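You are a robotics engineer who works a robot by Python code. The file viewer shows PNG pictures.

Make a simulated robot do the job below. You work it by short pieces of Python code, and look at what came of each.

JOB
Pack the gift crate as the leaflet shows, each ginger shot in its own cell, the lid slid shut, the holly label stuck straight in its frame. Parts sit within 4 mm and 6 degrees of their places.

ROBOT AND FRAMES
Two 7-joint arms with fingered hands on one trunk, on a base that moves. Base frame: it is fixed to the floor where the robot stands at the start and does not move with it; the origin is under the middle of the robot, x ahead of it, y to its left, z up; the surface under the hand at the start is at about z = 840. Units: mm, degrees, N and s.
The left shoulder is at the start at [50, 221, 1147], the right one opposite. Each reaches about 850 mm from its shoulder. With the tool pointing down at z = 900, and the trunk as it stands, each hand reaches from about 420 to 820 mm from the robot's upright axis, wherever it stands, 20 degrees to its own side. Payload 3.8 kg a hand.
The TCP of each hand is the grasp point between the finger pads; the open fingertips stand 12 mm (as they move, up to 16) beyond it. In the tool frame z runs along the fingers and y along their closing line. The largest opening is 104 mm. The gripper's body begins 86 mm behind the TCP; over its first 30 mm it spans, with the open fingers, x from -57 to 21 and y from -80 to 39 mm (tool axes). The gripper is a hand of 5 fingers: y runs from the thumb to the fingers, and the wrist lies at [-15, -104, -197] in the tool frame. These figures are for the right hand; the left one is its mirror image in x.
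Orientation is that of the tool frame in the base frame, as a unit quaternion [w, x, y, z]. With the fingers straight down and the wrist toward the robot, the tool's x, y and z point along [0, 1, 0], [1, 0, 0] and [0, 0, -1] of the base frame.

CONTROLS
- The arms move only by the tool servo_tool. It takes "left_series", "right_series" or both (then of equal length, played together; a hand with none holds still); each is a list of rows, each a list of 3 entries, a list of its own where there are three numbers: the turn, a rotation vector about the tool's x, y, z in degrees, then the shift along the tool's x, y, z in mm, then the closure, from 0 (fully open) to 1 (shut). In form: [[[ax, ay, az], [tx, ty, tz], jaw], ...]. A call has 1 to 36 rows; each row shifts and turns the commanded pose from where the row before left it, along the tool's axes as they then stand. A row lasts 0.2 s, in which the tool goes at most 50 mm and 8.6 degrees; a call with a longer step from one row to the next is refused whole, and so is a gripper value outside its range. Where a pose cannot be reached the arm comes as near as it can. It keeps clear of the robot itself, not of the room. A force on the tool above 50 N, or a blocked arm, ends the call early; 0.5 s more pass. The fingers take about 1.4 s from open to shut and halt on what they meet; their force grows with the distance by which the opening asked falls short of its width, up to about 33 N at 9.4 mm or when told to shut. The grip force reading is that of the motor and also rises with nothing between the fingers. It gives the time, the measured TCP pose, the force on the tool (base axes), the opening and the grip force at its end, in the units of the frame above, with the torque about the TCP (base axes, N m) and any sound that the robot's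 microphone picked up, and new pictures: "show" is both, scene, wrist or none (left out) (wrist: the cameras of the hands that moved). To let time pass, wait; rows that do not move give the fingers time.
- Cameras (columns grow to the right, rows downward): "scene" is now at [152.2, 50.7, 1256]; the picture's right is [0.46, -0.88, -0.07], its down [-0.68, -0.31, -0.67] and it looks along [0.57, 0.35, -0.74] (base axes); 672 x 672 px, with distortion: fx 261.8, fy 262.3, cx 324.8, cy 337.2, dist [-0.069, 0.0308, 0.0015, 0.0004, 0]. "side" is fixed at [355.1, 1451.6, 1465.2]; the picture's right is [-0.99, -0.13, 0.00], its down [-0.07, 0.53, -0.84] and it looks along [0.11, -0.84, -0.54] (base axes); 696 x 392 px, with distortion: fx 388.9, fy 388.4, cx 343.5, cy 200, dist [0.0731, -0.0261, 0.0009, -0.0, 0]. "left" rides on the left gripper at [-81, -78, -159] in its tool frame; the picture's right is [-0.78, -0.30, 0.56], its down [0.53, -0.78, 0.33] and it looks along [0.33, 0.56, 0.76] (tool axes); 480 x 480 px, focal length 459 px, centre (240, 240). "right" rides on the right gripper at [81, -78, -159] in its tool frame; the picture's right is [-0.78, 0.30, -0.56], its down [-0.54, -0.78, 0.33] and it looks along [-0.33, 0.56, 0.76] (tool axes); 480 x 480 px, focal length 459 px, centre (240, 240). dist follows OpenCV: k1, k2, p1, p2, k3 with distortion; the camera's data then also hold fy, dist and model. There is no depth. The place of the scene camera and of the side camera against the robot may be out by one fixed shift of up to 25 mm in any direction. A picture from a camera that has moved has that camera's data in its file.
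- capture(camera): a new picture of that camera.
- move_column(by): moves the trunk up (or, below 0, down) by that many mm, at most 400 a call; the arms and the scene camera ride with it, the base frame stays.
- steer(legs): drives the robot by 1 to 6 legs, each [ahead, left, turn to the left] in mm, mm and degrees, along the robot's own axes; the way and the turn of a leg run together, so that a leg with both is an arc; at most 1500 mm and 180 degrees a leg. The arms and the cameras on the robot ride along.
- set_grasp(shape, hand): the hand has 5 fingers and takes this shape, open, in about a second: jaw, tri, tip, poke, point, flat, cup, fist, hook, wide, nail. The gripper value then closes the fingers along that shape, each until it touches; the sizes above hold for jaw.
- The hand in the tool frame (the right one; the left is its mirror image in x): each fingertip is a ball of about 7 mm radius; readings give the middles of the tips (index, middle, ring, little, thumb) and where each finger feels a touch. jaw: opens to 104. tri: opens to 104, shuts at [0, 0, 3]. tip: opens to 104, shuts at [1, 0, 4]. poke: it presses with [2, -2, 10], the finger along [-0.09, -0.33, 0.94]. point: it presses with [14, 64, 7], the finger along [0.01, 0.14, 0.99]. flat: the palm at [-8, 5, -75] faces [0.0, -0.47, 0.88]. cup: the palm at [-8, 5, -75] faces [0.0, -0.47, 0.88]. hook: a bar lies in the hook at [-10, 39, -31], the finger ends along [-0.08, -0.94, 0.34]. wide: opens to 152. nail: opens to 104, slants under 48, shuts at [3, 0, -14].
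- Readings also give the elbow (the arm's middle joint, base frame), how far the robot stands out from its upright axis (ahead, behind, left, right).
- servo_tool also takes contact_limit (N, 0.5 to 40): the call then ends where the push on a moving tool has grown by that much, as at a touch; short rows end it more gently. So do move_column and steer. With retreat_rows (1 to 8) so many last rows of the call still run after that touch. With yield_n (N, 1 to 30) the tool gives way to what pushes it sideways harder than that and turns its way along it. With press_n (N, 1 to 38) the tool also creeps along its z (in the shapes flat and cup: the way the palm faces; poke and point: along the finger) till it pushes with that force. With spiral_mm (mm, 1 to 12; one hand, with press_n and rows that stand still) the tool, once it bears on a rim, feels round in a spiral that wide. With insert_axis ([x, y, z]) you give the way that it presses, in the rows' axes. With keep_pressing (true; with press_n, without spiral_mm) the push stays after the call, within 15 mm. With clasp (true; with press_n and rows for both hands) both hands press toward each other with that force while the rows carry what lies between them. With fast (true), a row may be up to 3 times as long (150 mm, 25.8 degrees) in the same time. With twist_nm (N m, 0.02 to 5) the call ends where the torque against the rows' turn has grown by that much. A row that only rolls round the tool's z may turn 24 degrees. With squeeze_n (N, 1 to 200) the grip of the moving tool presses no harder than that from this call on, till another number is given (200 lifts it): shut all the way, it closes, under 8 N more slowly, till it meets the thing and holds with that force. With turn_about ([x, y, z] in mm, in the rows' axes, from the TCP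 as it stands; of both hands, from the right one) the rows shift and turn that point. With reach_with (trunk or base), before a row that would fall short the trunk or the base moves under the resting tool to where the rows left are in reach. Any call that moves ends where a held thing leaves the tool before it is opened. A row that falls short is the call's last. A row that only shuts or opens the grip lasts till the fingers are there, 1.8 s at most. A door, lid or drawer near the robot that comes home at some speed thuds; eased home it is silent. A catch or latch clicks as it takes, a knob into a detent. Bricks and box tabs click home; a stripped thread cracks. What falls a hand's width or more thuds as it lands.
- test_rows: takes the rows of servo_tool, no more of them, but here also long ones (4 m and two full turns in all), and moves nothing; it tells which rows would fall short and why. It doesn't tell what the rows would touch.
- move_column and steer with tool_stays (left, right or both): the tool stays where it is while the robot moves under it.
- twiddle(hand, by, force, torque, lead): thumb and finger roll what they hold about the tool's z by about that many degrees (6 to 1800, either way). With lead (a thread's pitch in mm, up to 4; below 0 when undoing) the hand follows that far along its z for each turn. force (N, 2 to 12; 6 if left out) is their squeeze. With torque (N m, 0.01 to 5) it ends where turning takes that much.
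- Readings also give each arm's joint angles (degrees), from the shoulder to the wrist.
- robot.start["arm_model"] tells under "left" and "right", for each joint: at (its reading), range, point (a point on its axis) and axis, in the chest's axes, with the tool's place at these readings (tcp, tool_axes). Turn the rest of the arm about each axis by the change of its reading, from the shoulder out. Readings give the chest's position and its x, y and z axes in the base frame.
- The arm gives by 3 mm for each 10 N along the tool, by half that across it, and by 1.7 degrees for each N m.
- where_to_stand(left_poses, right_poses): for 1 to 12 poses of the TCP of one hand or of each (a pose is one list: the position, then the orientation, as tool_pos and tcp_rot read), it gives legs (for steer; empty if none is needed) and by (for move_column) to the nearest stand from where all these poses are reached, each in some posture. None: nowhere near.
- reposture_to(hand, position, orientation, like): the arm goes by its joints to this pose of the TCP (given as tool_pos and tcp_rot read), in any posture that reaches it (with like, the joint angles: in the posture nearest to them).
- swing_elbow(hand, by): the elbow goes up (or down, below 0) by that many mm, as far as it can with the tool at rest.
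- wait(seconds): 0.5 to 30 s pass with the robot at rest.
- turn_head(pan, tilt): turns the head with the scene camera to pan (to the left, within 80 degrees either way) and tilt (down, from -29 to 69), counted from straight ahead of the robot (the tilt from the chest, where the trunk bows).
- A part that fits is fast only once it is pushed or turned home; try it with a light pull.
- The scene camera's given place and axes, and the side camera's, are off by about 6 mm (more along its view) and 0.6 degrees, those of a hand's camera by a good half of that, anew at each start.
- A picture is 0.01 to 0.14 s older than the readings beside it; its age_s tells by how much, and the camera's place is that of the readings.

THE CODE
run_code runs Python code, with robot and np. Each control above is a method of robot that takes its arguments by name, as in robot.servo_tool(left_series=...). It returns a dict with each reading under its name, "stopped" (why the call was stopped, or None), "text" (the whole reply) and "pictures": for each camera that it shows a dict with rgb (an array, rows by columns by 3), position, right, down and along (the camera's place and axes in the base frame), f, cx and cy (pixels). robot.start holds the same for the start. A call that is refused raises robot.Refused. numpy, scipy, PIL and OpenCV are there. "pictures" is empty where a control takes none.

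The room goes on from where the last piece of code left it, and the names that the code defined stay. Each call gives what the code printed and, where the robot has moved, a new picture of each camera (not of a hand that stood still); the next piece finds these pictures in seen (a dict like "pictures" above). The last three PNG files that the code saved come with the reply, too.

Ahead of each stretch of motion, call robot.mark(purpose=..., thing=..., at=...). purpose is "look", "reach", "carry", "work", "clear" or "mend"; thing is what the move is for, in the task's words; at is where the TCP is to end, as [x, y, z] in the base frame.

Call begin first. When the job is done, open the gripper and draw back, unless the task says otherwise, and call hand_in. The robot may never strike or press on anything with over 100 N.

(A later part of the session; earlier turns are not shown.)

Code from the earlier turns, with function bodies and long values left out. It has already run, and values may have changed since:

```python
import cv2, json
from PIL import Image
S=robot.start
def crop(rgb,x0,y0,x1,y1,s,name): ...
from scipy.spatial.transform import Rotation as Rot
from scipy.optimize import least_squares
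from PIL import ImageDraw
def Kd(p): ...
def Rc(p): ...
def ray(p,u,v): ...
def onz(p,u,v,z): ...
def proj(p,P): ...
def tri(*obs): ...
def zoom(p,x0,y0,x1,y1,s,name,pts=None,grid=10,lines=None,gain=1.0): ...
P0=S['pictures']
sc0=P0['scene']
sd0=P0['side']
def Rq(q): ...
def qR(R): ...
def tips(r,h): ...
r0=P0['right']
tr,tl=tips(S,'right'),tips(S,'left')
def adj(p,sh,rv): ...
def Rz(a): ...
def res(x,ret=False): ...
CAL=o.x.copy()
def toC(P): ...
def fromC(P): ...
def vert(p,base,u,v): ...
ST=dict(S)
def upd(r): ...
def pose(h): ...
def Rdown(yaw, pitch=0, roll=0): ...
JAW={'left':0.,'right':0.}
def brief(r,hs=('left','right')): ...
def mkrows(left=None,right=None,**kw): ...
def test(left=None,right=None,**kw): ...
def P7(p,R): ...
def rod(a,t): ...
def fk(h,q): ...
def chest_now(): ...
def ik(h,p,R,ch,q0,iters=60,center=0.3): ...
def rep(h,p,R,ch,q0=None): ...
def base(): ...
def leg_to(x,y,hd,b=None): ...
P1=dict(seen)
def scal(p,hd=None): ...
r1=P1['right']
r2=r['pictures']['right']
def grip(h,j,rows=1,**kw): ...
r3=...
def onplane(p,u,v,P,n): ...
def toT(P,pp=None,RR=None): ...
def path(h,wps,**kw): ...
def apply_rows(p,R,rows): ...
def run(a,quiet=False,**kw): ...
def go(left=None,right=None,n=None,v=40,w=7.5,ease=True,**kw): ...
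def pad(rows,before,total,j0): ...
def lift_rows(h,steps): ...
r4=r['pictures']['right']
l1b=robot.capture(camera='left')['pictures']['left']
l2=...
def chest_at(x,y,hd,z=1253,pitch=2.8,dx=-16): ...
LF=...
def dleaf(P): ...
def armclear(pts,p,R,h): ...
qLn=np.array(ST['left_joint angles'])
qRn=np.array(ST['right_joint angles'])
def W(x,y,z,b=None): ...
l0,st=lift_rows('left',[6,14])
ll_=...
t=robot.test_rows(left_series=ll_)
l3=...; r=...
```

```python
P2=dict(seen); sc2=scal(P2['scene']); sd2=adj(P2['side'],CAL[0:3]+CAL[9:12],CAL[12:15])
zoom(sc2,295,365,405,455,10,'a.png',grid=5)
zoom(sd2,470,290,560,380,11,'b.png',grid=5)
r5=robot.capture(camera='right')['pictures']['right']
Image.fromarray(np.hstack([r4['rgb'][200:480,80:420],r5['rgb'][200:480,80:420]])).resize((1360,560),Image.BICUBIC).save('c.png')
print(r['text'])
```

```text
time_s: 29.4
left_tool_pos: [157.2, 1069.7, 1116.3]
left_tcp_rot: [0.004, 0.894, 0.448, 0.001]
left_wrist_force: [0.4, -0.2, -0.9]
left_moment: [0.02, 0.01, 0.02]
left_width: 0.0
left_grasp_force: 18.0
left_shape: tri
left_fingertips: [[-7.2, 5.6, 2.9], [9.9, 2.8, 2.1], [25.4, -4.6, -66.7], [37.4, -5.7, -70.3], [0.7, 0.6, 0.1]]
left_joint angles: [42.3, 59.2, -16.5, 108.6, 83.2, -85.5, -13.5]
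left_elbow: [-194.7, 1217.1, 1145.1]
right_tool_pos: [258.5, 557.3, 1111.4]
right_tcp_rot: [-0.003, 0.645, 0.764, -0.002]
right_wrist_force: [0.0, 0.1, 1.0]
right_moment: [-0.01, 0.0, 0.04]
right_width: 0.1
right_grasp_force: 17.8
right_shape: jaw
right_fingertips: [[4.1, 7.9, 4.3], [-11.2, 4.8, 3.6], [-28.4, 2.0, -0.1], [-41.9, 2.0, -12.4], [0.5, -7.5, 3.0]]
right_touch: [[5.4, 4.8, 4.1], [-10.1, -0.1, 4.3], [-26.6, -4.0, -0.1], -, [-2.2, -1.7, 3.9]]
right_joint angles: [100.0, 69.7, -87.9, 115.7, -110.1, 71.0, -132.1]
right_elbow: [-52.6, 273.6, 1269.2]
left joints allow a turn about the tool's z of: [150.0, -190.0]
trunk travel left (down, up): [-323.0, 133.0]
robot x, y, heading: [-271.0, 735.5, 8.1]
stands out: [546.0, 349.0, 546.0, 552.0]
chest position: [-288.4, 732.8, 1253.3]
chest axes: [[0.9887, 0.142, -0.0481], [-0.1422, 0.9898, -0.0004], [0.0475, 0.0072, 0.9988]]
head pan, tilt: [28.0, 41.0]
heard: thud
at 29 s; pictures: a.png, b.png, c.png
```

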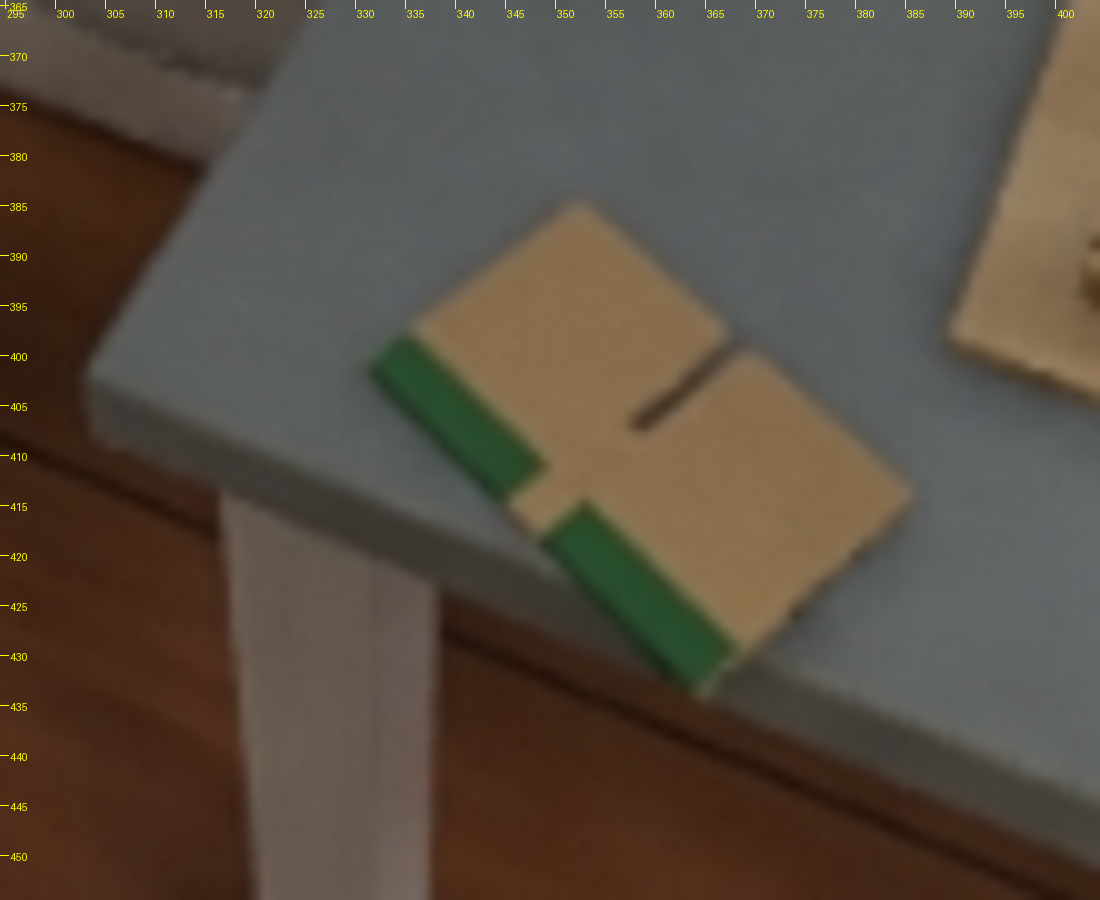

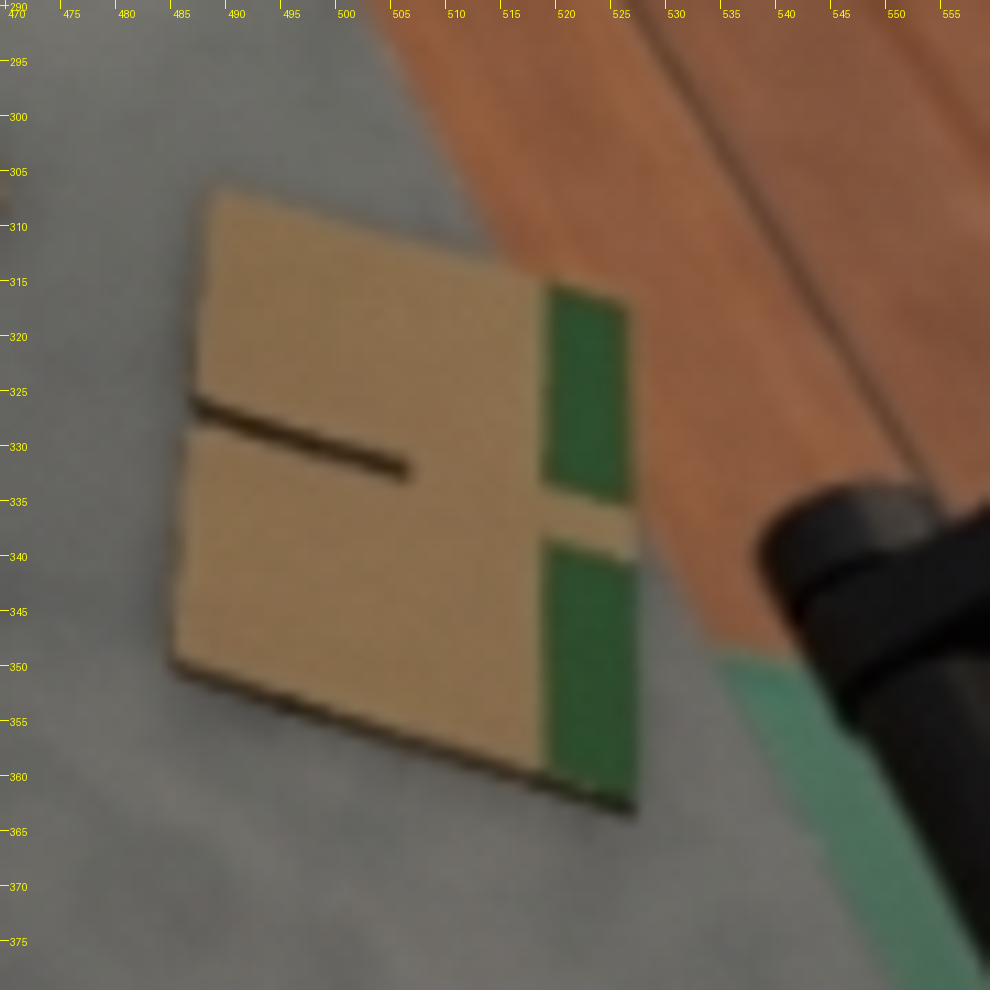

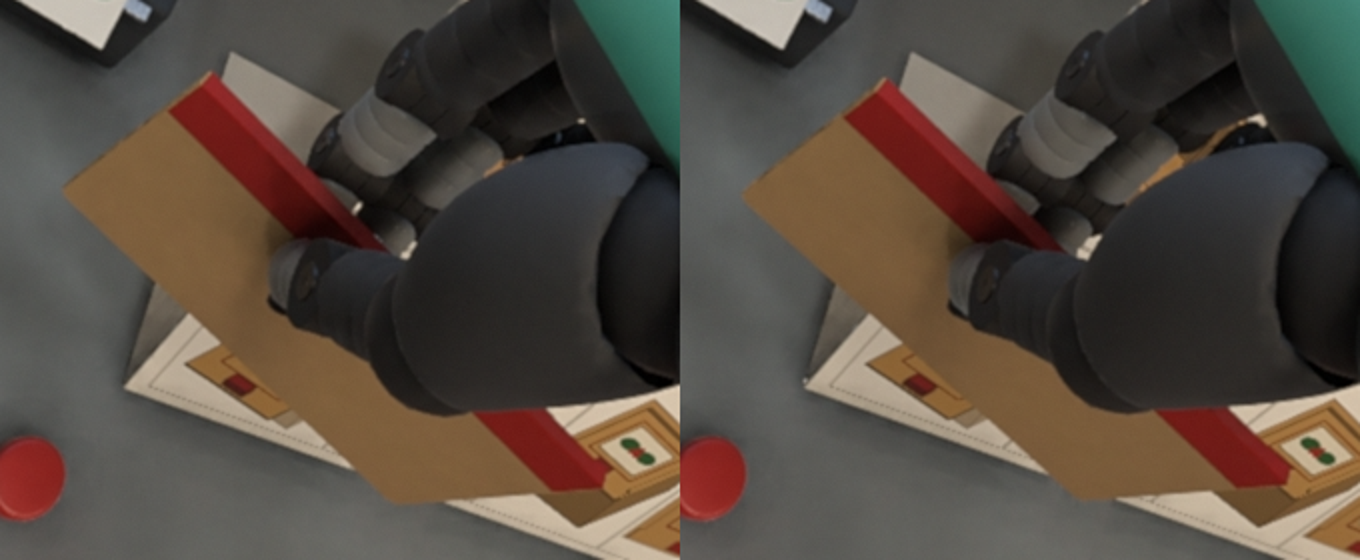

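```python
def sheet(items,name,half=10,s=12,cols=5):
    # items: (label,pic,u,v) -> magnified patches with a cross at (u,v)
    n=len(items); rows=-(-n//cols); w=(2*half+1)*s
    im=Image.new('RGB',(cols*w,rows*w)); 
    for i,(lab,p,u,v) in enumerate(items):
        rgb=p['rgb']; M=np.array([[1/s,0,u-(w-1)/2/s],[0,1/s,v-(w-1)/2/s]])
        a=cv2.warpAffine(rgb,M,(w,w),flags=cv2.INTER_CUBIC|cv2.WARP_INVERSE_MAP).astype(float)
        a=np.clip(a*min(3,230/max(1,np.percentile(a,99))),0,255).astype(np.uint8)
        t=Image.fromarray(a); d=ImageDraw.Draw(t); c=w/2
        for k in (-1,1):
            d.line([c+k*5,c,c+k*24,c],fill=(0,255,255)); d.line([c,c+k*5,c,c+k*24],fill=(0,255,255))
        d.text((3,3),'%s %.1f %.1f'%(lab,u,v),fill=(255,255,0)); d.rectangle([0,0,w-1,w-1],outline=(0,0,0))
        im.paste(t,((i%cols)*w,(i//cols)*w))
    im.save(name)
PIC=dict(sc0=sc0,sd=sd0,r0=r0,sc1=P1['scene'],r1=r1,r2=r2,r3=r3,r4=r4,l1=l1b,l2=l2,l3=l3)
OBS=[('bFL','r1',47.5,313),('bFL','r2',127,197),('bFL','r3',168,155),('bFL','l3',359.5,185),('bFL','sd',405.3,309.3),('bFL','sc1',402,360),
('bFR','r1',150.5,363),('bFR','l1',391,279.7),('bFR','l2',361,252),('bFR','l3',392,73.5),('bFR','sd',394.5,262.5),('bFR','sc1',458.5,377.5),
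('bNL','r2',25,370),('bNL','r3',55,348),('bNL','sd',469.7,307.7),('bNL','sc1',389.5,397.5),
('bNR','r1',106,473.5),('bNR','r2',227,465),('bNR','r3',288,467),('bNR','sc1',451.5,421),
('lFL','r1',254,321.3),('lFL','r4',81,130.5),('lFL','l1',419,31),('lFL','sd',354.2,217.5),('lFL','sc1',509.3,345.3),('lFL','sc0',160,269.5),
('lNL','r1',243.3,362.3),('lNL','r4',49,175.5),('lNL','sd',377.5,216),('lNL','sc1',510.5,361.7),('lNL','sc0',145,283),
('lNR','r4',131,224),('lNR','sd',373,198.8),('lNR','sc0',169,286.5),('lFR','r4',155,177),('lFR','sd',351.3,199.5),('lFR','sc1',545,354.5),
('kNLb','r1',209,340.7),('kNLb','r4',29,171),('kNLb','l1',440,146),('kNLb','l2',419,99),('kNLb','l3',359,32),('kNLb','sd',364,246),('kNLb','sc1',488,369)]
sheet([(a+' '+b,PIC[b],u,v) for a,b,u,v in OBS[:24]],'a.png',half=8,s=12,cols=6)
sheet([(a+' '+b,PIC[b],u,v) for a,b,u,v in OBS[24:]],'b.png',half=8,s=12,cols=6)
OBC=[('yel','r1',189,267),('yel','r2',349,136),('yel','r3',422,92),('yel','l1',227,133),('yel','l2',168,80),('yel','l3',276,57),('yel','sd',353.3,242.5),('yel','sc1',460.6,324),('yel','sc0',125.3,257.5),
('ora','r1',219,182.5),('ora','r2',370,35),('ora','l1',173,24),('ora','l3',187,72),('ora','sd',287.5,247),('ora','sc1',463,295),('gre','l3',271,263),('gre','sd',414,332.5),('gre','sc1',364.2,318.3)]
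sheet([(a+' '+b,PIC[b],u,v) for a,b,u,v in OBC],'c.png',half=26,s=4,cols=6)
```

```text
at 29 s; pictures: a.png, b.png, c.png
```

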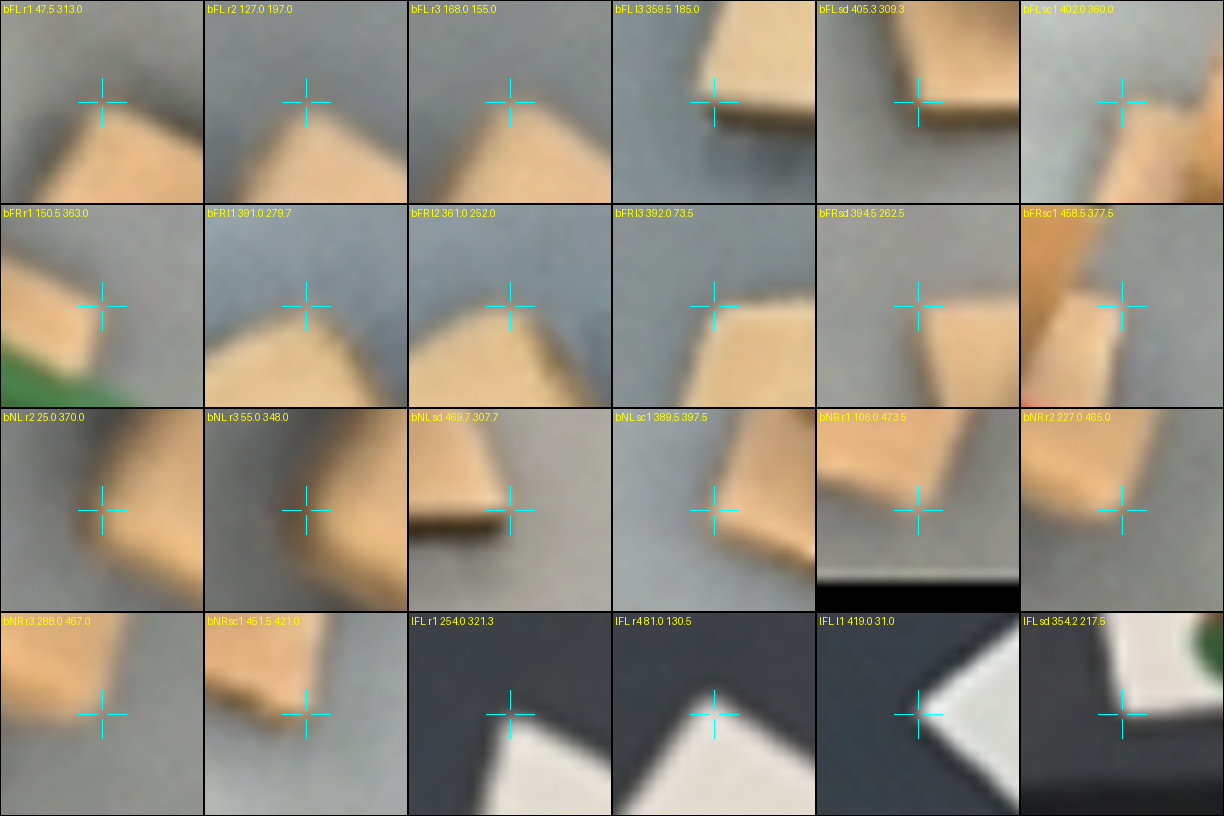

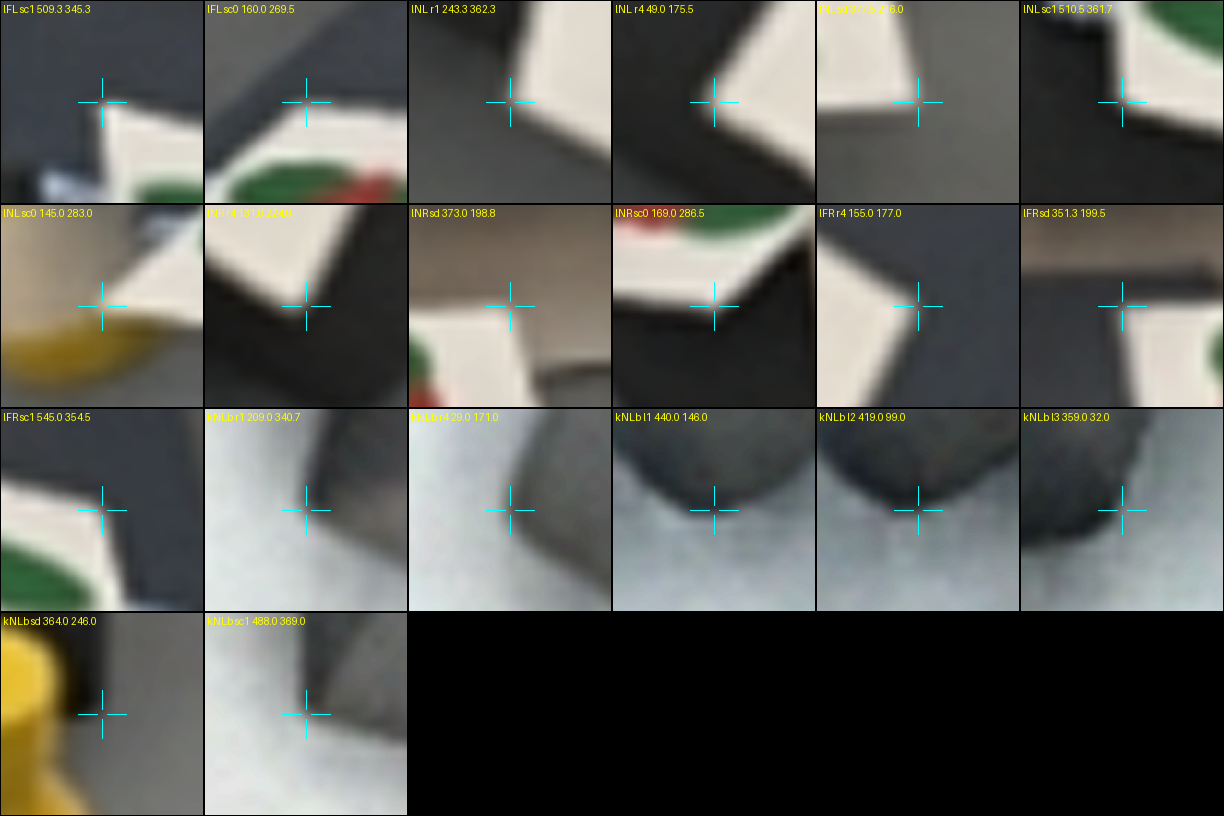

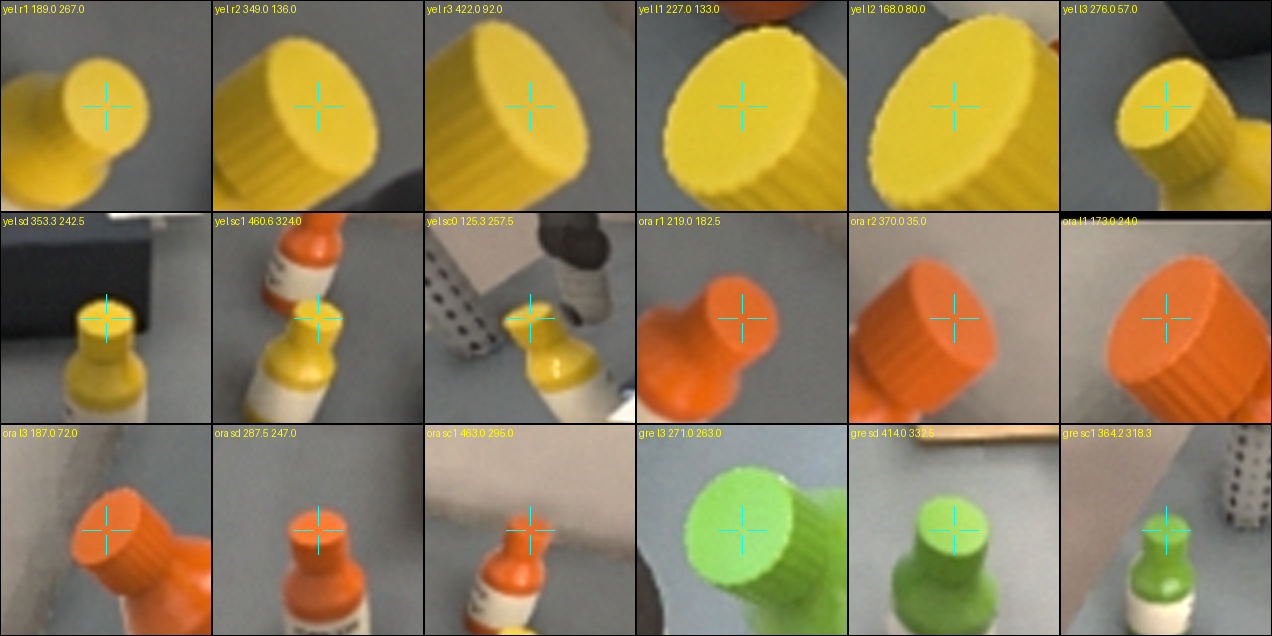

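```python
fix={('bFL','r3'):(168.5,154.3),('bFL','l3'):(358,185),('lFL','r4'):(80.5,128.7),('lNL','r4'):(48,175.5),('lNR','r4'):(130.7,224.7),('kNLb','l3'):(358.3,34),('kNLb','sd'):(364,246.7),('kNLb','l2'):(418.5,99.7),('kNLb','l1'):(440,147),
('yel','r2'):(350,136.7),('yel','r3'):(422.3,90.7),('yel','l1'):(226.7,134.2),('yel','l2'):(167.5,80.2),('yel','l3'):(275,56.7),('ora','r2'):(369.7,34.2),('ora','l1'):(172.7,24.2),('ora','l3'):(186.8,71.2),('ora','sd'):(287.3,246.5),('gre','l3'):(270.3,262),('gre','sd'):(413.5,331.5)}
ALL=[(a,b,*fix.get((a,b),(u,v))) for a,b,u,v in OBS+OBC]
ALL+=[('cBL','sc0',426.3,289),('cBL','r0',93.5,326),('cBR','sc0',514.5,297.7),('cBR','r0',251.5,364),('cfl','sc0',484,344.5),('cfl','r0',182,385),('red','sc0',555,294.5),('red','sd',323,95)]
FIXED=[('sc0',tr[4],(462,202.5),1),('sc0',tr[1],(483.5,171.5),1),('sc0',tr[2],(498.7,169.3),1),('sc0',tr[3],(520.3,152.2),1),('sc0',tl[4],(139.3,252.5),1),('sd',tr[4],(368.8,54.7),.7),('sd',tl[4],(409.6,117.3),.7)]
HD=dict(sc0=-0.3,sc1=8.1)
def camfix(p,kind,x,hd=None):
    if kind=='side': return adj(p,x[0:3]+x[9:12],x[12:15])
    if kind=='scene': return adj(p,Rz(base()[2] if hd is None else hd)@(x[0:3]+x[3:6]),x[6:9])
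    k=15 if kind=='right' else 21
    return adj(p,Rc(p)@x[k:k+3],x[k+3:k+6])
KIND=lambda n:'side' if n.startswith('sd') else 'scene' if n.startswith('sc') else 'right' if n[0]=='r' else 'left'
def bundle(ALL,FIXED,x0=None,verbose=True):
    names=sorted({a for a,*_ in ALL}); cams=sorted({b for _,b,*_ in ALL}|{f[0] for f in FIXED})
    xi=np.r_[CAL[:15],np.zeros(12)] if x0 is None else x0
    C={n:camfix(PIC[n],KIND(n),xi,HD.get(n)) for n in cams}
    X0=np.array([tri(*[(C[b],u,v) for a,b,u,v in ALL if a==n])[0] for n in names])
    def f(z):
        x=z[:27]; X=z[27:27+3*len(names)].reshape(-1,3); D=z[27+3*len(names):].reshape(-1,6)
        C={n:adj(camfix(PIC[n],KIND(n),x,HD.get(n)),D[i,:3],D[i,3:]) for i,n in enumerate(cams)}
        e=[]
        for n in cams:
            o=[(names.index(a),u,v) for a,b,u,v in ALL if b==n]
            if o: o=np.array(o); e+=list(((proj(C[n],X[o[:,0].astype(int)])-o[:,1:])/(0.5 if n[0]=='s' else 0.8)).ravel())
        for n,P,uv,s in FIXED: e+=list((proj(C[n],P)[0]-uv)/s)
        return np.r_[e,x[0:3]/15,x[3:6]/4,x[6:9]/.4,x[9:12]/4,x[12:15]/.4,x[15:18]/2,x[18:21]/.25,x[21:24]/2,x[24:27]/.25,(D[:,:3]/.5).ravel(),(D[:,3:]/.1).ravel()]
    o=least_squares(f,np.r_[xi,X0.ravel(),np.zeros(6*len(cams))],loss='soft_l1')
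    X=dict(zip(names,o.x[27:27+3*len(names)].reshape(-1,3)))
    if verbose:
        print('cost',o.cost,'n',len(o.fun)); print(np.round(o.x[:27].reshape(-1,3),2).tolist())
        for n in names: print(n,X[n])
        for n,d in zip(cams,o.x[27+3*len(names):].reshape(-1,6)): print(n,np.round(d,2).tolist())
    return o.x[:27],X
XC,PTS=bundle(ALL,FIXED)
def cam(p,kind): return camfix(p,kind,XC)
def tipov(p,kind,T,name,box):
    c=cam(p,kind); lines=[]
    for t in T:
        d=t-c['position']; d/=np.linalg.norm(d); a=np.cross(d,[0,0,1]); a/=np.linalg.norm(a); b=np.cross(d,a)
        lines.append(proj(c,[t+7*(np.cos(w)*a+np.sin(w)*b) for w in np.linspace(0,6.3,30)]))
    zoom(c,*box,5,name,lines=lines,gain=1.6)
tipov(r2,'right',np.array([202.5,834.8,967.9])+np.array([[6.1,23.0,4.0],[-11.0,26.3,3.4],[-27.0,26.1,0.3],[-0.4,-27.1,3.4]])@(Rc(r2)@(Rc(r0).T@Rq(S['right_tcp_rot']))).T,'a.png',(180,230,340,430))
tipov(l3,'left',tips(ST,'left'),'b.png',(150,230,310,400))
tipov(P0['left'],'left',tl,'c.png',(130,170,330,480))
```

```text
cost 21.55292506116196 n 247
[[-18.63, -5.19, -3.93], [-6.23, -3.33, 1.22], [0.05, -0.22, 0.16], [3.28, 2.66, -1.54], [-0.49, -0.29, 0.16], [-0.43, -0.11, 0.84], [0.05, -0.17, 0.03], [2.34, -1.67, 0.1], [0.06, 0.15, -0.31]]
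bFL [290.3 903.6 849.1]
bFR [314.4 767.4 848.9]
bNL [163.9 881.3 849.7]
bNR [187.7 745.3 849.8]
cBL [523.7  73.2 961.2]
cBR [560.2 -65.6 960.4]
cfl [547.9 -58.1 849.1]
gre [ 284.9 1024.6  936.5]
kNLb [390.  711.3 843.1]
lFL [416.3 696.4 916.9]
lFR [431.5 621.4 917.4]
lNL [361.1 684.7 916.5]
lNR [376.1 609.6 917. ]
ora [540.3 843.4 935.3]
red [ 638.4 -140.5  933.4]
yel [405.6 814.2 935.5]
l1 [-0.23, -0.49, -0.25, -0.03, 0.15, -0.01]
l2 [0.25, 0.26, 0.19, 0.03, -0.06, -0.03]
l3 [0.04, -0.02, 0.01, 0.01, -0.01, 0.0]
r0 [-0.0, 0.02, -0.04, 0.0, -0.02, 0.01]
r1 [0.12, 0.05, 0.03, 0.08, 0.01, -0.01]
r2 [-0.07, -0.14, 0.23, -0.02, 0.05, 0.01]
r3 [0.09, 0.07, -0.16, 0.0, -0.03, 0.03]
r4 [-0.11, -0.0, -0.09, -0.04, -0.03, -0.03]
sc0 [-0.0, -0.12, 0.1, 0.02, 0.02, -0.02]
sc1 [-0.06, 0.07, -0.08, -0.02, -0.04, 0.03]
sd [0.04, 0.03, -0.02, -0.02, -0.01, 0.01]
at 29 s; pictures: a.png, b.png, c.png
```

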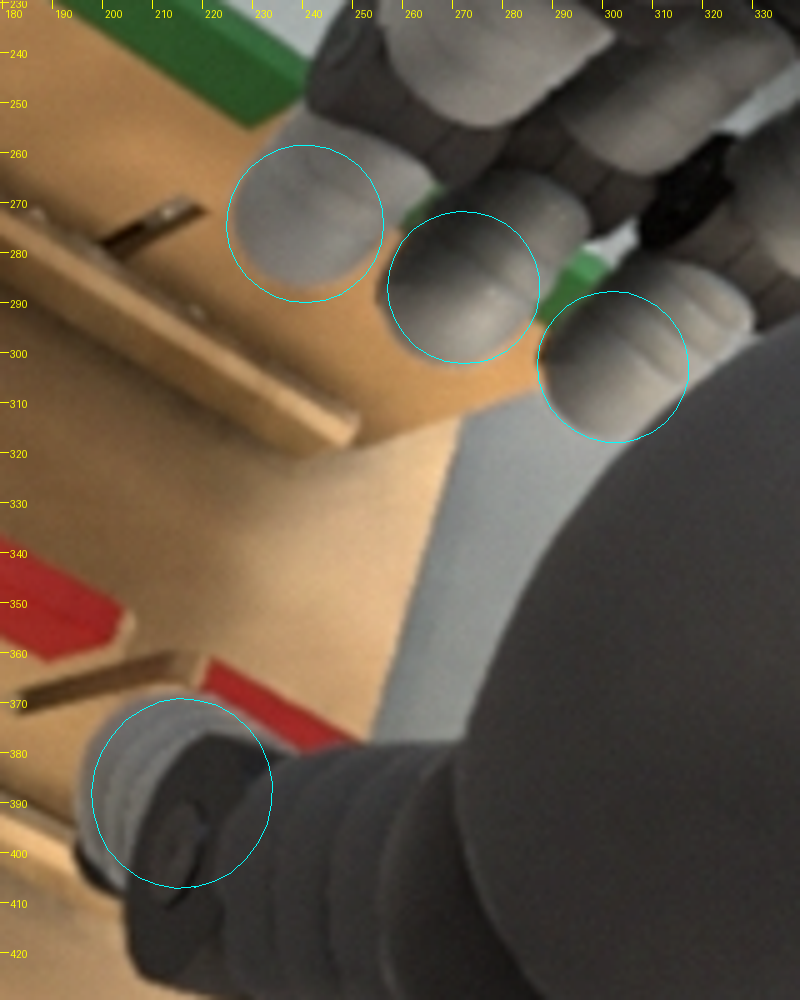

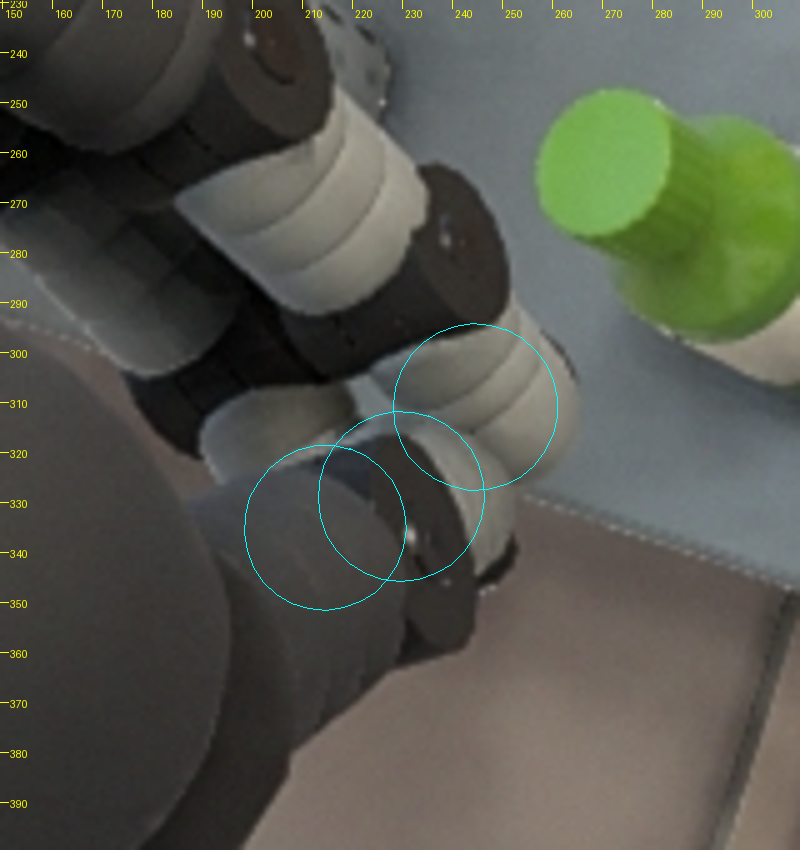

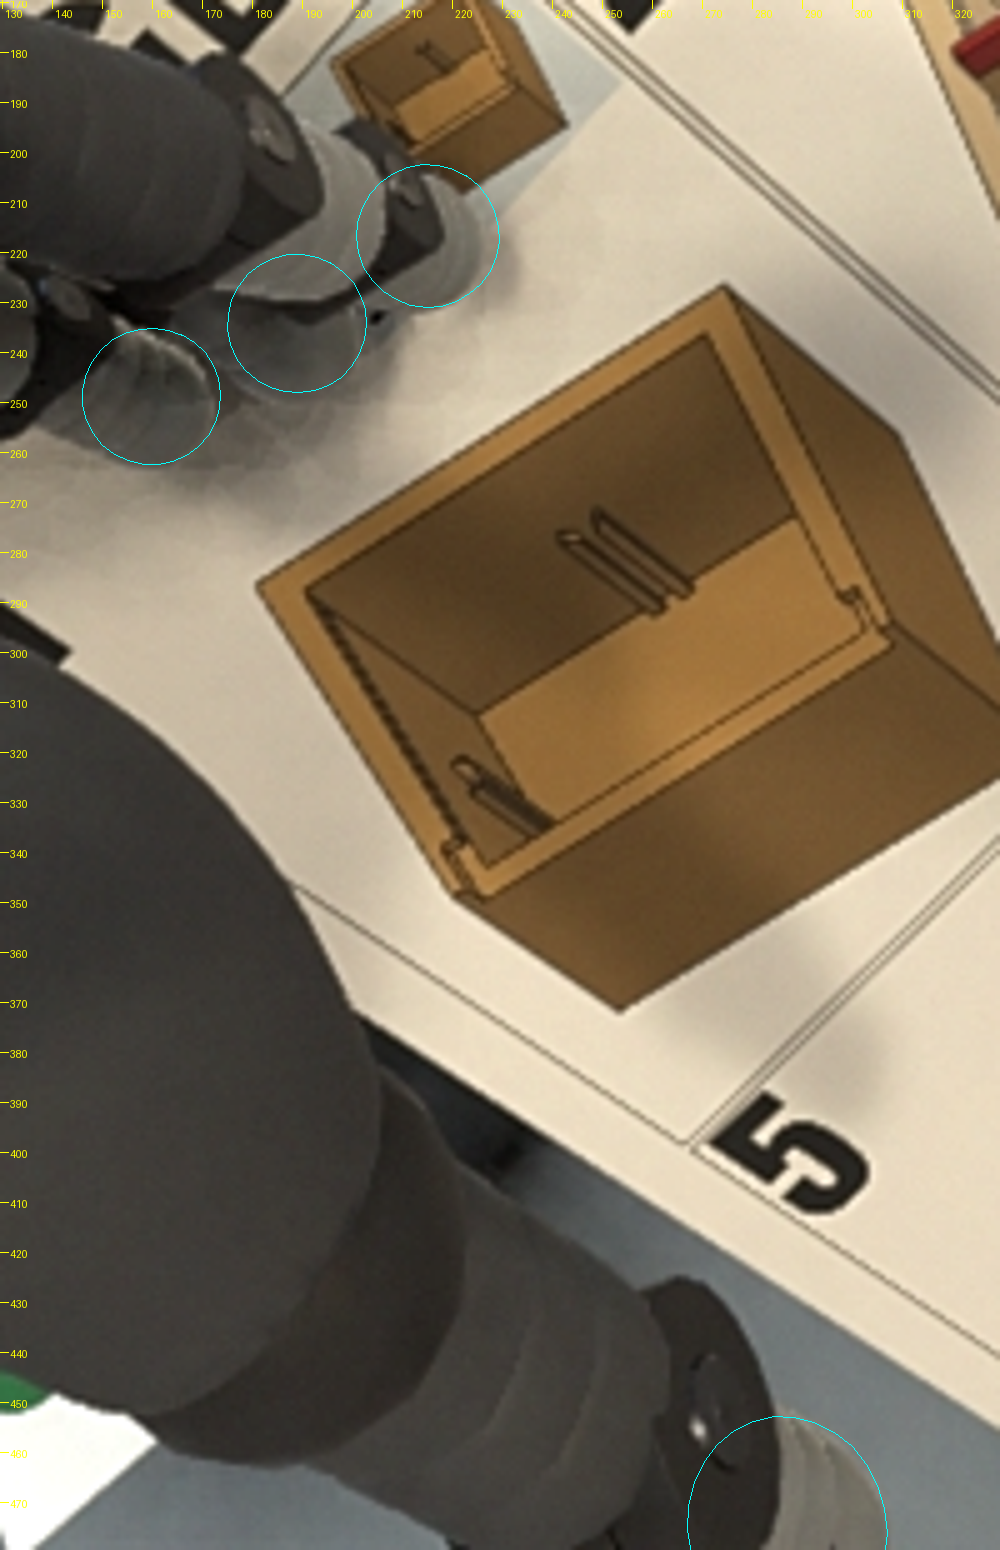

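```python
SD=cam(P2['side'],'side'); SC=cam(P2['scene'],'scene')
ZT=843.
G={'A':((352.3,384.3),(485.3,349.5)),'B':((386,413.7),(488.5,306)),'C':((364.5,433.5),(526.8,316.7)),'D':((331,400.5),(527.3,362.3))}
for k,(a,b) in G.items(): print(k,tri((SC,*a),(SD,*b)),onz(SC,*a,847),onz(SD,*b,847))
for uv in [(303.3,402),(340,417),(404,445),(500,483),(600,520)]: print('edge sc',onz(SC,*uv,ZT))
for uv in [(503,290),(514.5,312),(530,341.5),(547,373)]: print('edge sd',onz(SD,*uv,ZT))
f=onz(SC,297,513,0); print('other leg foot',f, 'own leg foot',onz(SC,331,500,0))
for z in (700,740,780): print(z,onz(SC,284,407,z),onz(SC,205,530,z), onz(SC,45,275,z+260))
zoom(SC,0,250,320,560,3.5,'a.png',grid=20)
```

```text
A (array([149.9, 972.5, 847.3]), [0.5, 0.5]) [150.6 972.4 847. ] [149.5 972.7 847. ]
B (array([125.4, 869.2, 847.2]), [0.1, 0.1]) [125.4 869.3 847. ] [125.4 868.8 847. ]
C (array([ 57.9, 885.2, 846.7]), [0.5, 0.5]) [ 58.1 884.8 847. ] [ 57.7 885.9 847. ]
D (array([ 83.3, 988.3, 847.3]), [0.2, 0.2]) [ 83.6 988.3 847. ] [ 83.1 988.2 847. ]
edge sc [  45.3 1040.   843. ]
edge sc [ 62.5 949.1 843. ]
edge sc [ 84.4 807.3 843. ]
edge sc [118.6 632.  843. ]
edge sc [154.1 490.9 843. ]
edge sd [ 86.1 815.9 843. ]
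edge sd [ 76.5 873.6 843. ]
edge sd [ 65.2 940.5 843. ]
edge sd [  54.4 1001.2  843. ]
other leg foot [ -46.2 1095.4    0. ] own leg foot [  87.2 1001.4    0. ]
700 [  63.5 1143.8  700. ] [-261.3 1077.8  700. ] [-137.6 2017.9  960. ]
740 [  48.3 1122.5  740. ] [-257.  1060.5  740. ] [-142.6 1896.9 1000. ]
780 [  33.2 1101.2  780. ] [-252.6 1043.2  780. ] [-147.7 1775.8 1040. ]
at 29 s; pictures: a.png
```

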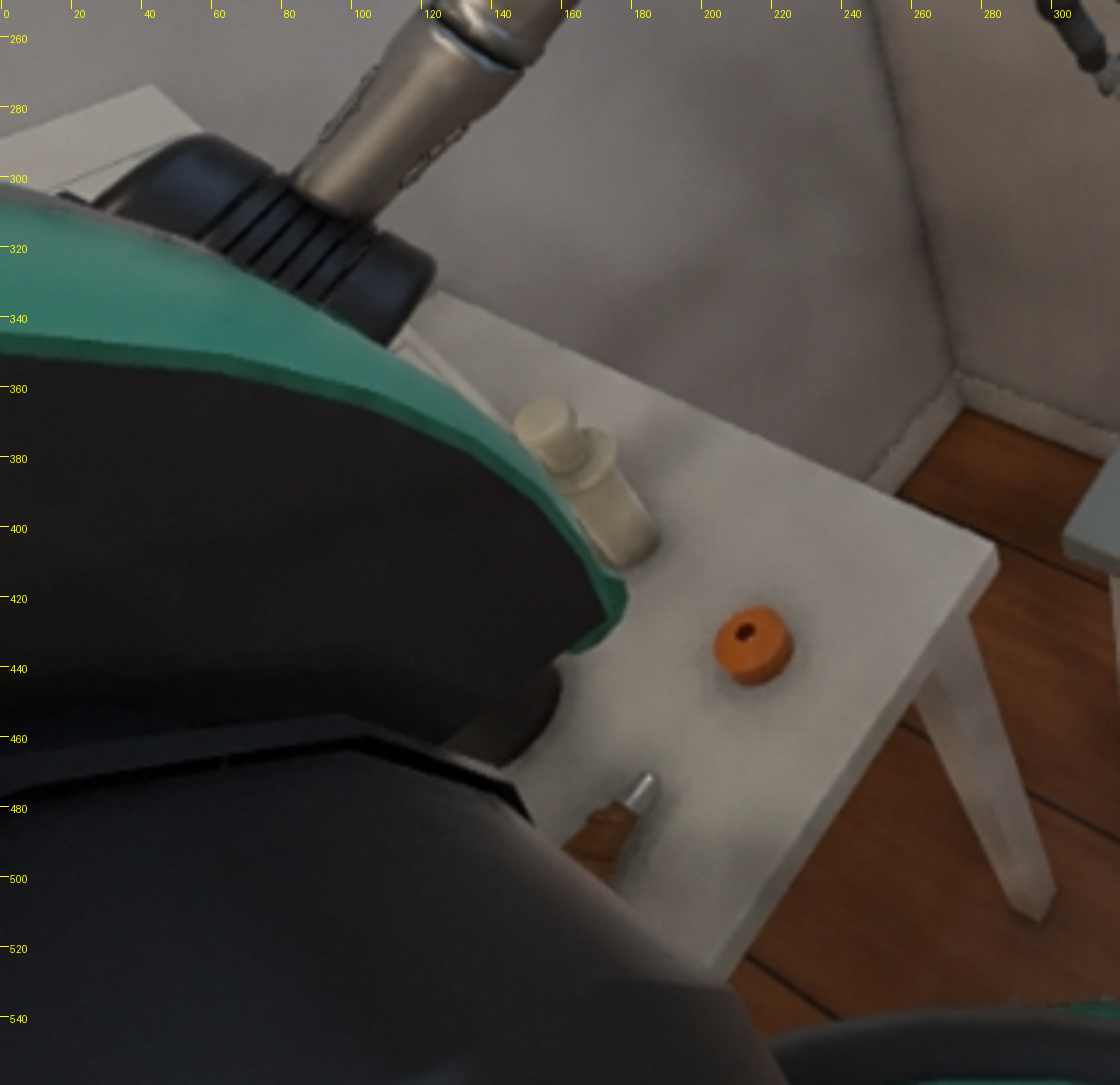

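```python
robot.mark(purpose='mend',thing='green divider',at=[120,925,858])
wp=[((128,945,935),Rdown(-95),0.35),((120.2,925,866),Rdown(-103.4),0.3)]
t=test(left=wp)
if t['text'].startswith('every row'):
    r=go(left=wp,show='wrist'); print(r['left_fingertips'], r.get('right_touch'))
    l4=cam(r['pictures']['left'],'left')
    GP=np.array([(150,972.5,847),(125.4,869.2,847),(57.9,885.2,847),(83.3,988.3,847)])
    zoom(l4,0,0,480,480,2.2,'a.png',grid=20,pts=proj(l4,GP),gain=1.4)
```

```text
every row is in reach
left fingertips at the last pose, as now bent (base frame): [[112.0, 922.0, 862.0], [130.0, 919.0, 863.0], [146.0, 923.0, 931.0], [158.0, 921.0, 935.0], [121.0, 925.0, 865.0]]
t 32.2 stopped None base [-271.0, 735.5, 8.1] chest [-288.2, 732.4, 1253.3]
left [121.3, 924.9, 864.3] yaw -103.4 z [-0.004, 0.004, -1.0] F [0.0, 0.0, 1.1] w 73.3 g 0.1 q [35.7, 36.1, -40.9, 89.5, 83.4, -87.8, -78.9] el [-150.4, 1132.1, 1054.7]
   right_touch [[4.8, 3.8, 4.2], [-10.1, 0.5, 3.8], [-27.2, -3.8, 0.4], None, [-1.0, -2.5, 3.9]]
   left joints allow a turn about the tool's z of [120.0, -190.0]
[[-8.6, 43.3, 4.5], [8.8, 43.0, 4.5], [25.0, -6.7, -54.8], [35.8, -9.8, -62.1], [0.2, -44.4, 3.4]] [[4.8, 3.8, 4.2], [-10.1, 0.5, 3.8], [-27.2, -3.8, 0.4], None, [-1.0, -2.5, 3.9]]
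at 32 s; pictures: scene, left, side, a.png
```

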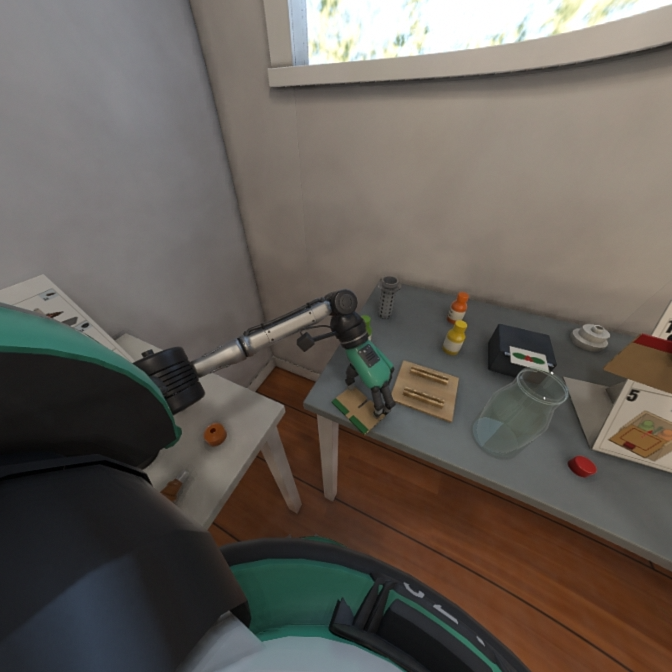

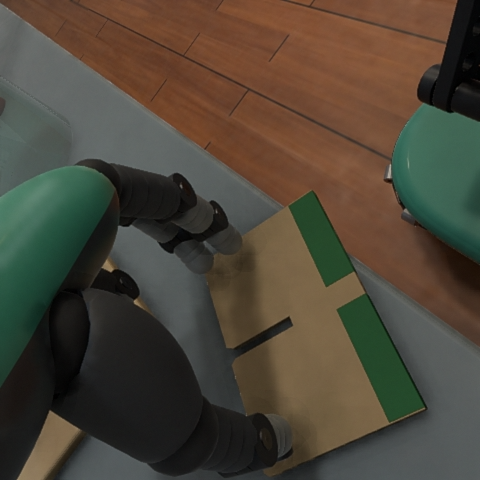

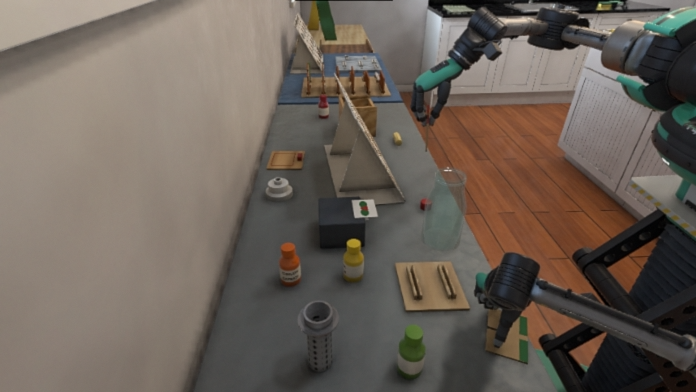

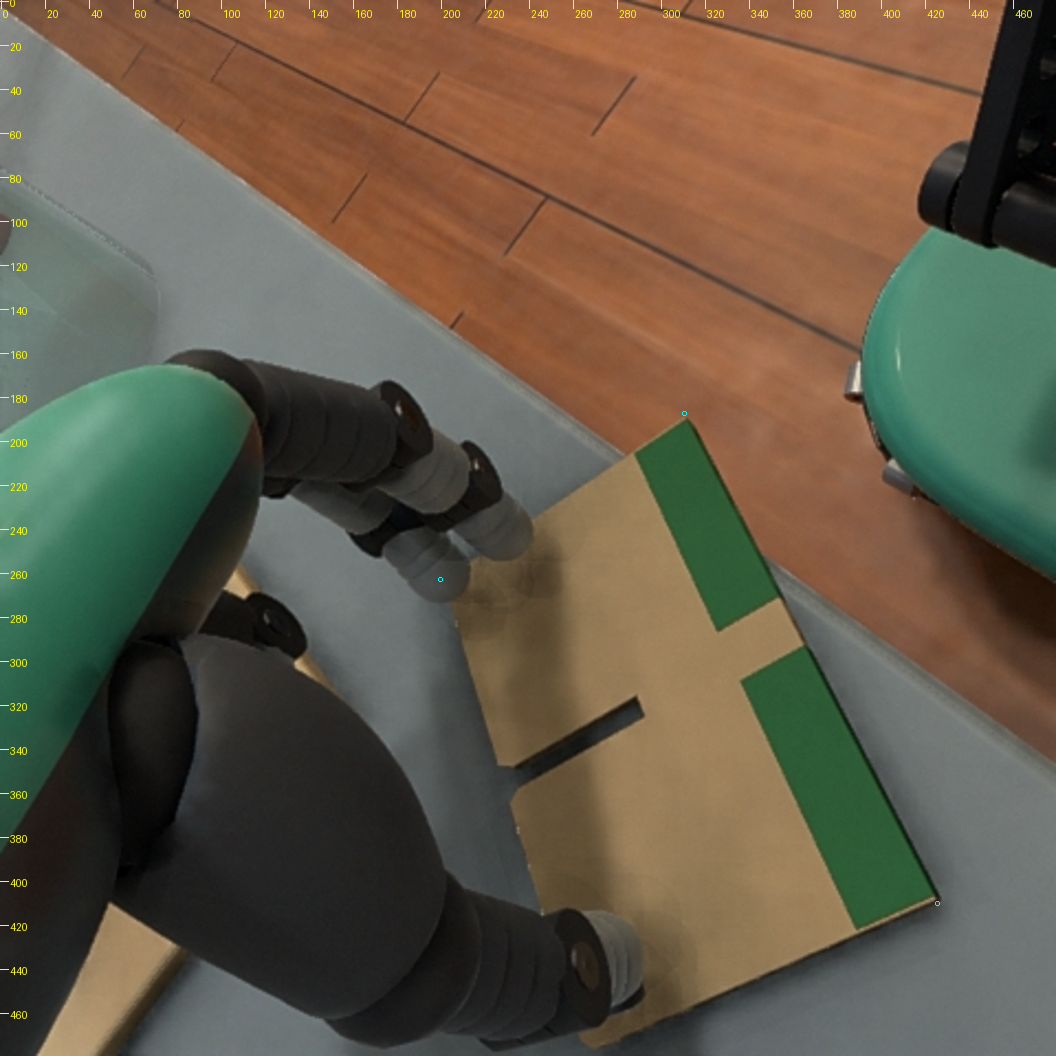

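```python
for uv in [(10,10),(150,112),(284,206),(349,254),(479,346)]: print(onz(l4,*uv,ZT))
print(onz(l4,312.5,189,847),onz(l4,425,406,847),onz(l4,269,476,847))
Z=lambda h,n:[[[0,0,0],[0,0,0],JAW[h]]]*n
r=run(dict(left_series=Z('left',5)),press_n=4,keep_pressing=True); print(r.get('left_touch'),r['left_fingertips'])
```

```text
[163.6 363.  843. ]
[ 99.3 736.5 843. ]
[ 73.4 878.6 843. ]
[ 66.3 922.3 843. ]
[ 55.3 982.6 843. ]
[ 57.8 886.5 847. ] [ 82.6 987.2 847. ] [147.7 971.7 847. ]
t 33.5 stopped None base [-271.0, 735.5, 8.1] chest [-288.3, 732.2, 1253.3]
left [120.8, 924.1, 856.4] yaw -103.4 z [-0.004, 0.002, -1.0] F [-0.7, -0.4, 1.2] w 73.6 g 0.2 q [35.4, 35.7, -41.2, 88.4, 83.1, -87.1, -79.9] el [-150.7, 1130.9, 1050.7]
   left_mean force [0.24, -0.01, 0.27]
   left_still pressing with 4
   left_touch [None, [13.1, 44.4, 11.8], None, None, None]
   right_mean force [0.11, 0.19, -0.35]
   right_touch [[5.1, 4.3, 3.6], [-9.9, 0.2, 3.7], [-27.0, -4.4, -0.5], None, [-0.2, -2.3, 4.3]]
   left joints allow a turn about the tool's z of [120.0, -190.0]
[None, [13.1, 44.4, 11.8], None, None, None] [[-8.6, 43.3, 4.5], [8.8, 43.0, 4.5], [25.0, -6.7, -54.8], [35.8, -9.8, -62.1], [0.8, -44.6, 2.5]]
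at 34 s; pictures: scene, left, side
```

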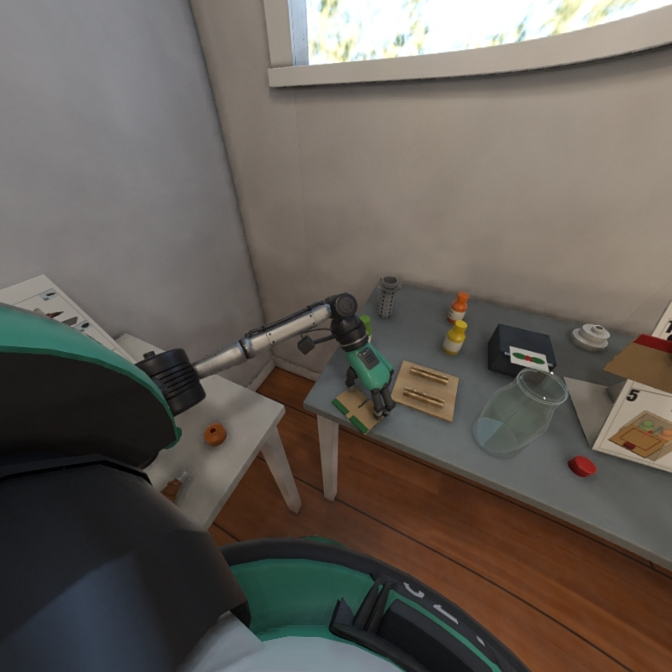

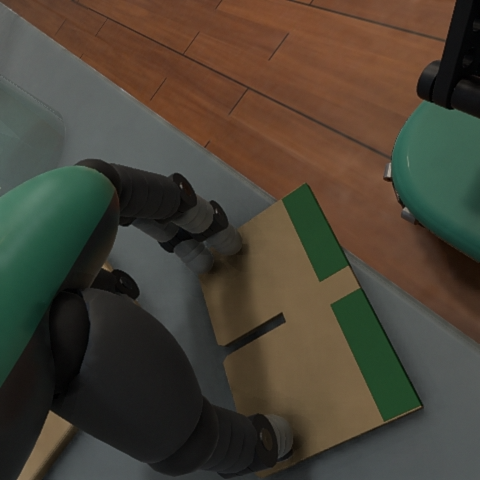

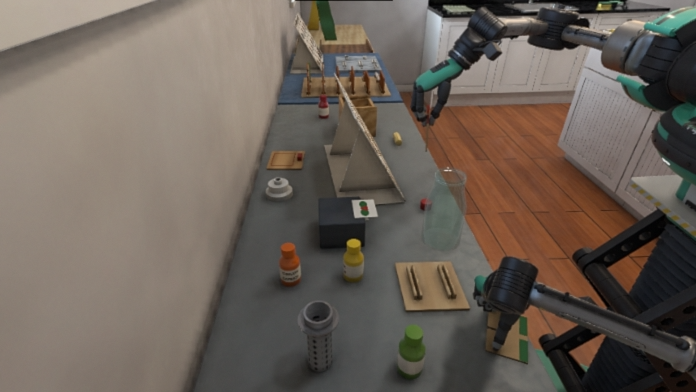

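```python
nT=np.array([np.cos(np.radians(9.9)),np.sin(np.radians(9.9)),0]); tT=np.array([-nT[1],nT[0],0])
p,R=pose('left'); c0=np.array([103.3,928.9,p[2]]); c1=c0-27*nT
pe=c1+Rz(23.5)@(p-c0)
r0_=path('left',[(p,Rdown(-103.4,1.0))],n=1)
rows=r0_+Z('left',4)+path('left',[(pe,Rdown(-103.4+23.5,1.0))],n=10,start=(p,Rdown(-103.4,1.0)))
r=run(dict(left_series=rows),press_n=5,show='wrist'); print(r.get('left_touch'),r['left_fingertips'])
l5=cam(r['pictures']['left'],'left')
zoom(l5,160,120,480,480,3,'a.png',grid=20,gain=1.4)
```

```text
t 36.9 stopped None base [-271.0, 735.5, 8.1] chest [-288.0, 731.9, 1251.2]
left [96.9, 926.7, 855.9] yaw -80.2 z [0.005, -0.016, -1.0] F [1.5, 0.4, 5.6] w 75.2 g 0.1 q [21.8, 44.4, -34.3, 104.3, 78.5, -71.8, -58.2] el [-211.7, 1159.9, 1051.9]
   left_touch [None, None, None, None, [-3.7, -50.5, 11.6]]
   right_touch [[4.4, 4.2, 3.9], [-9.8, -0.1, 4.1], [-26.9, -3.5, -0.8], None, [-0.6, -2.3, 4.1]]
   left joints allow a turn about the tool's z of [150.0, -170.0]
[None, None, None, None, [-3.7, -50.5, 11.6]] [[-8.6, 43.3, 4.5], [8.8, 43.0, 4.5], [25.0, -6.7, -54.8], [35.8, -9.8, -62.1], [-0.4, -43.7, 3.7]]
at 37 s; pictures: scene, left, side, a.png
```

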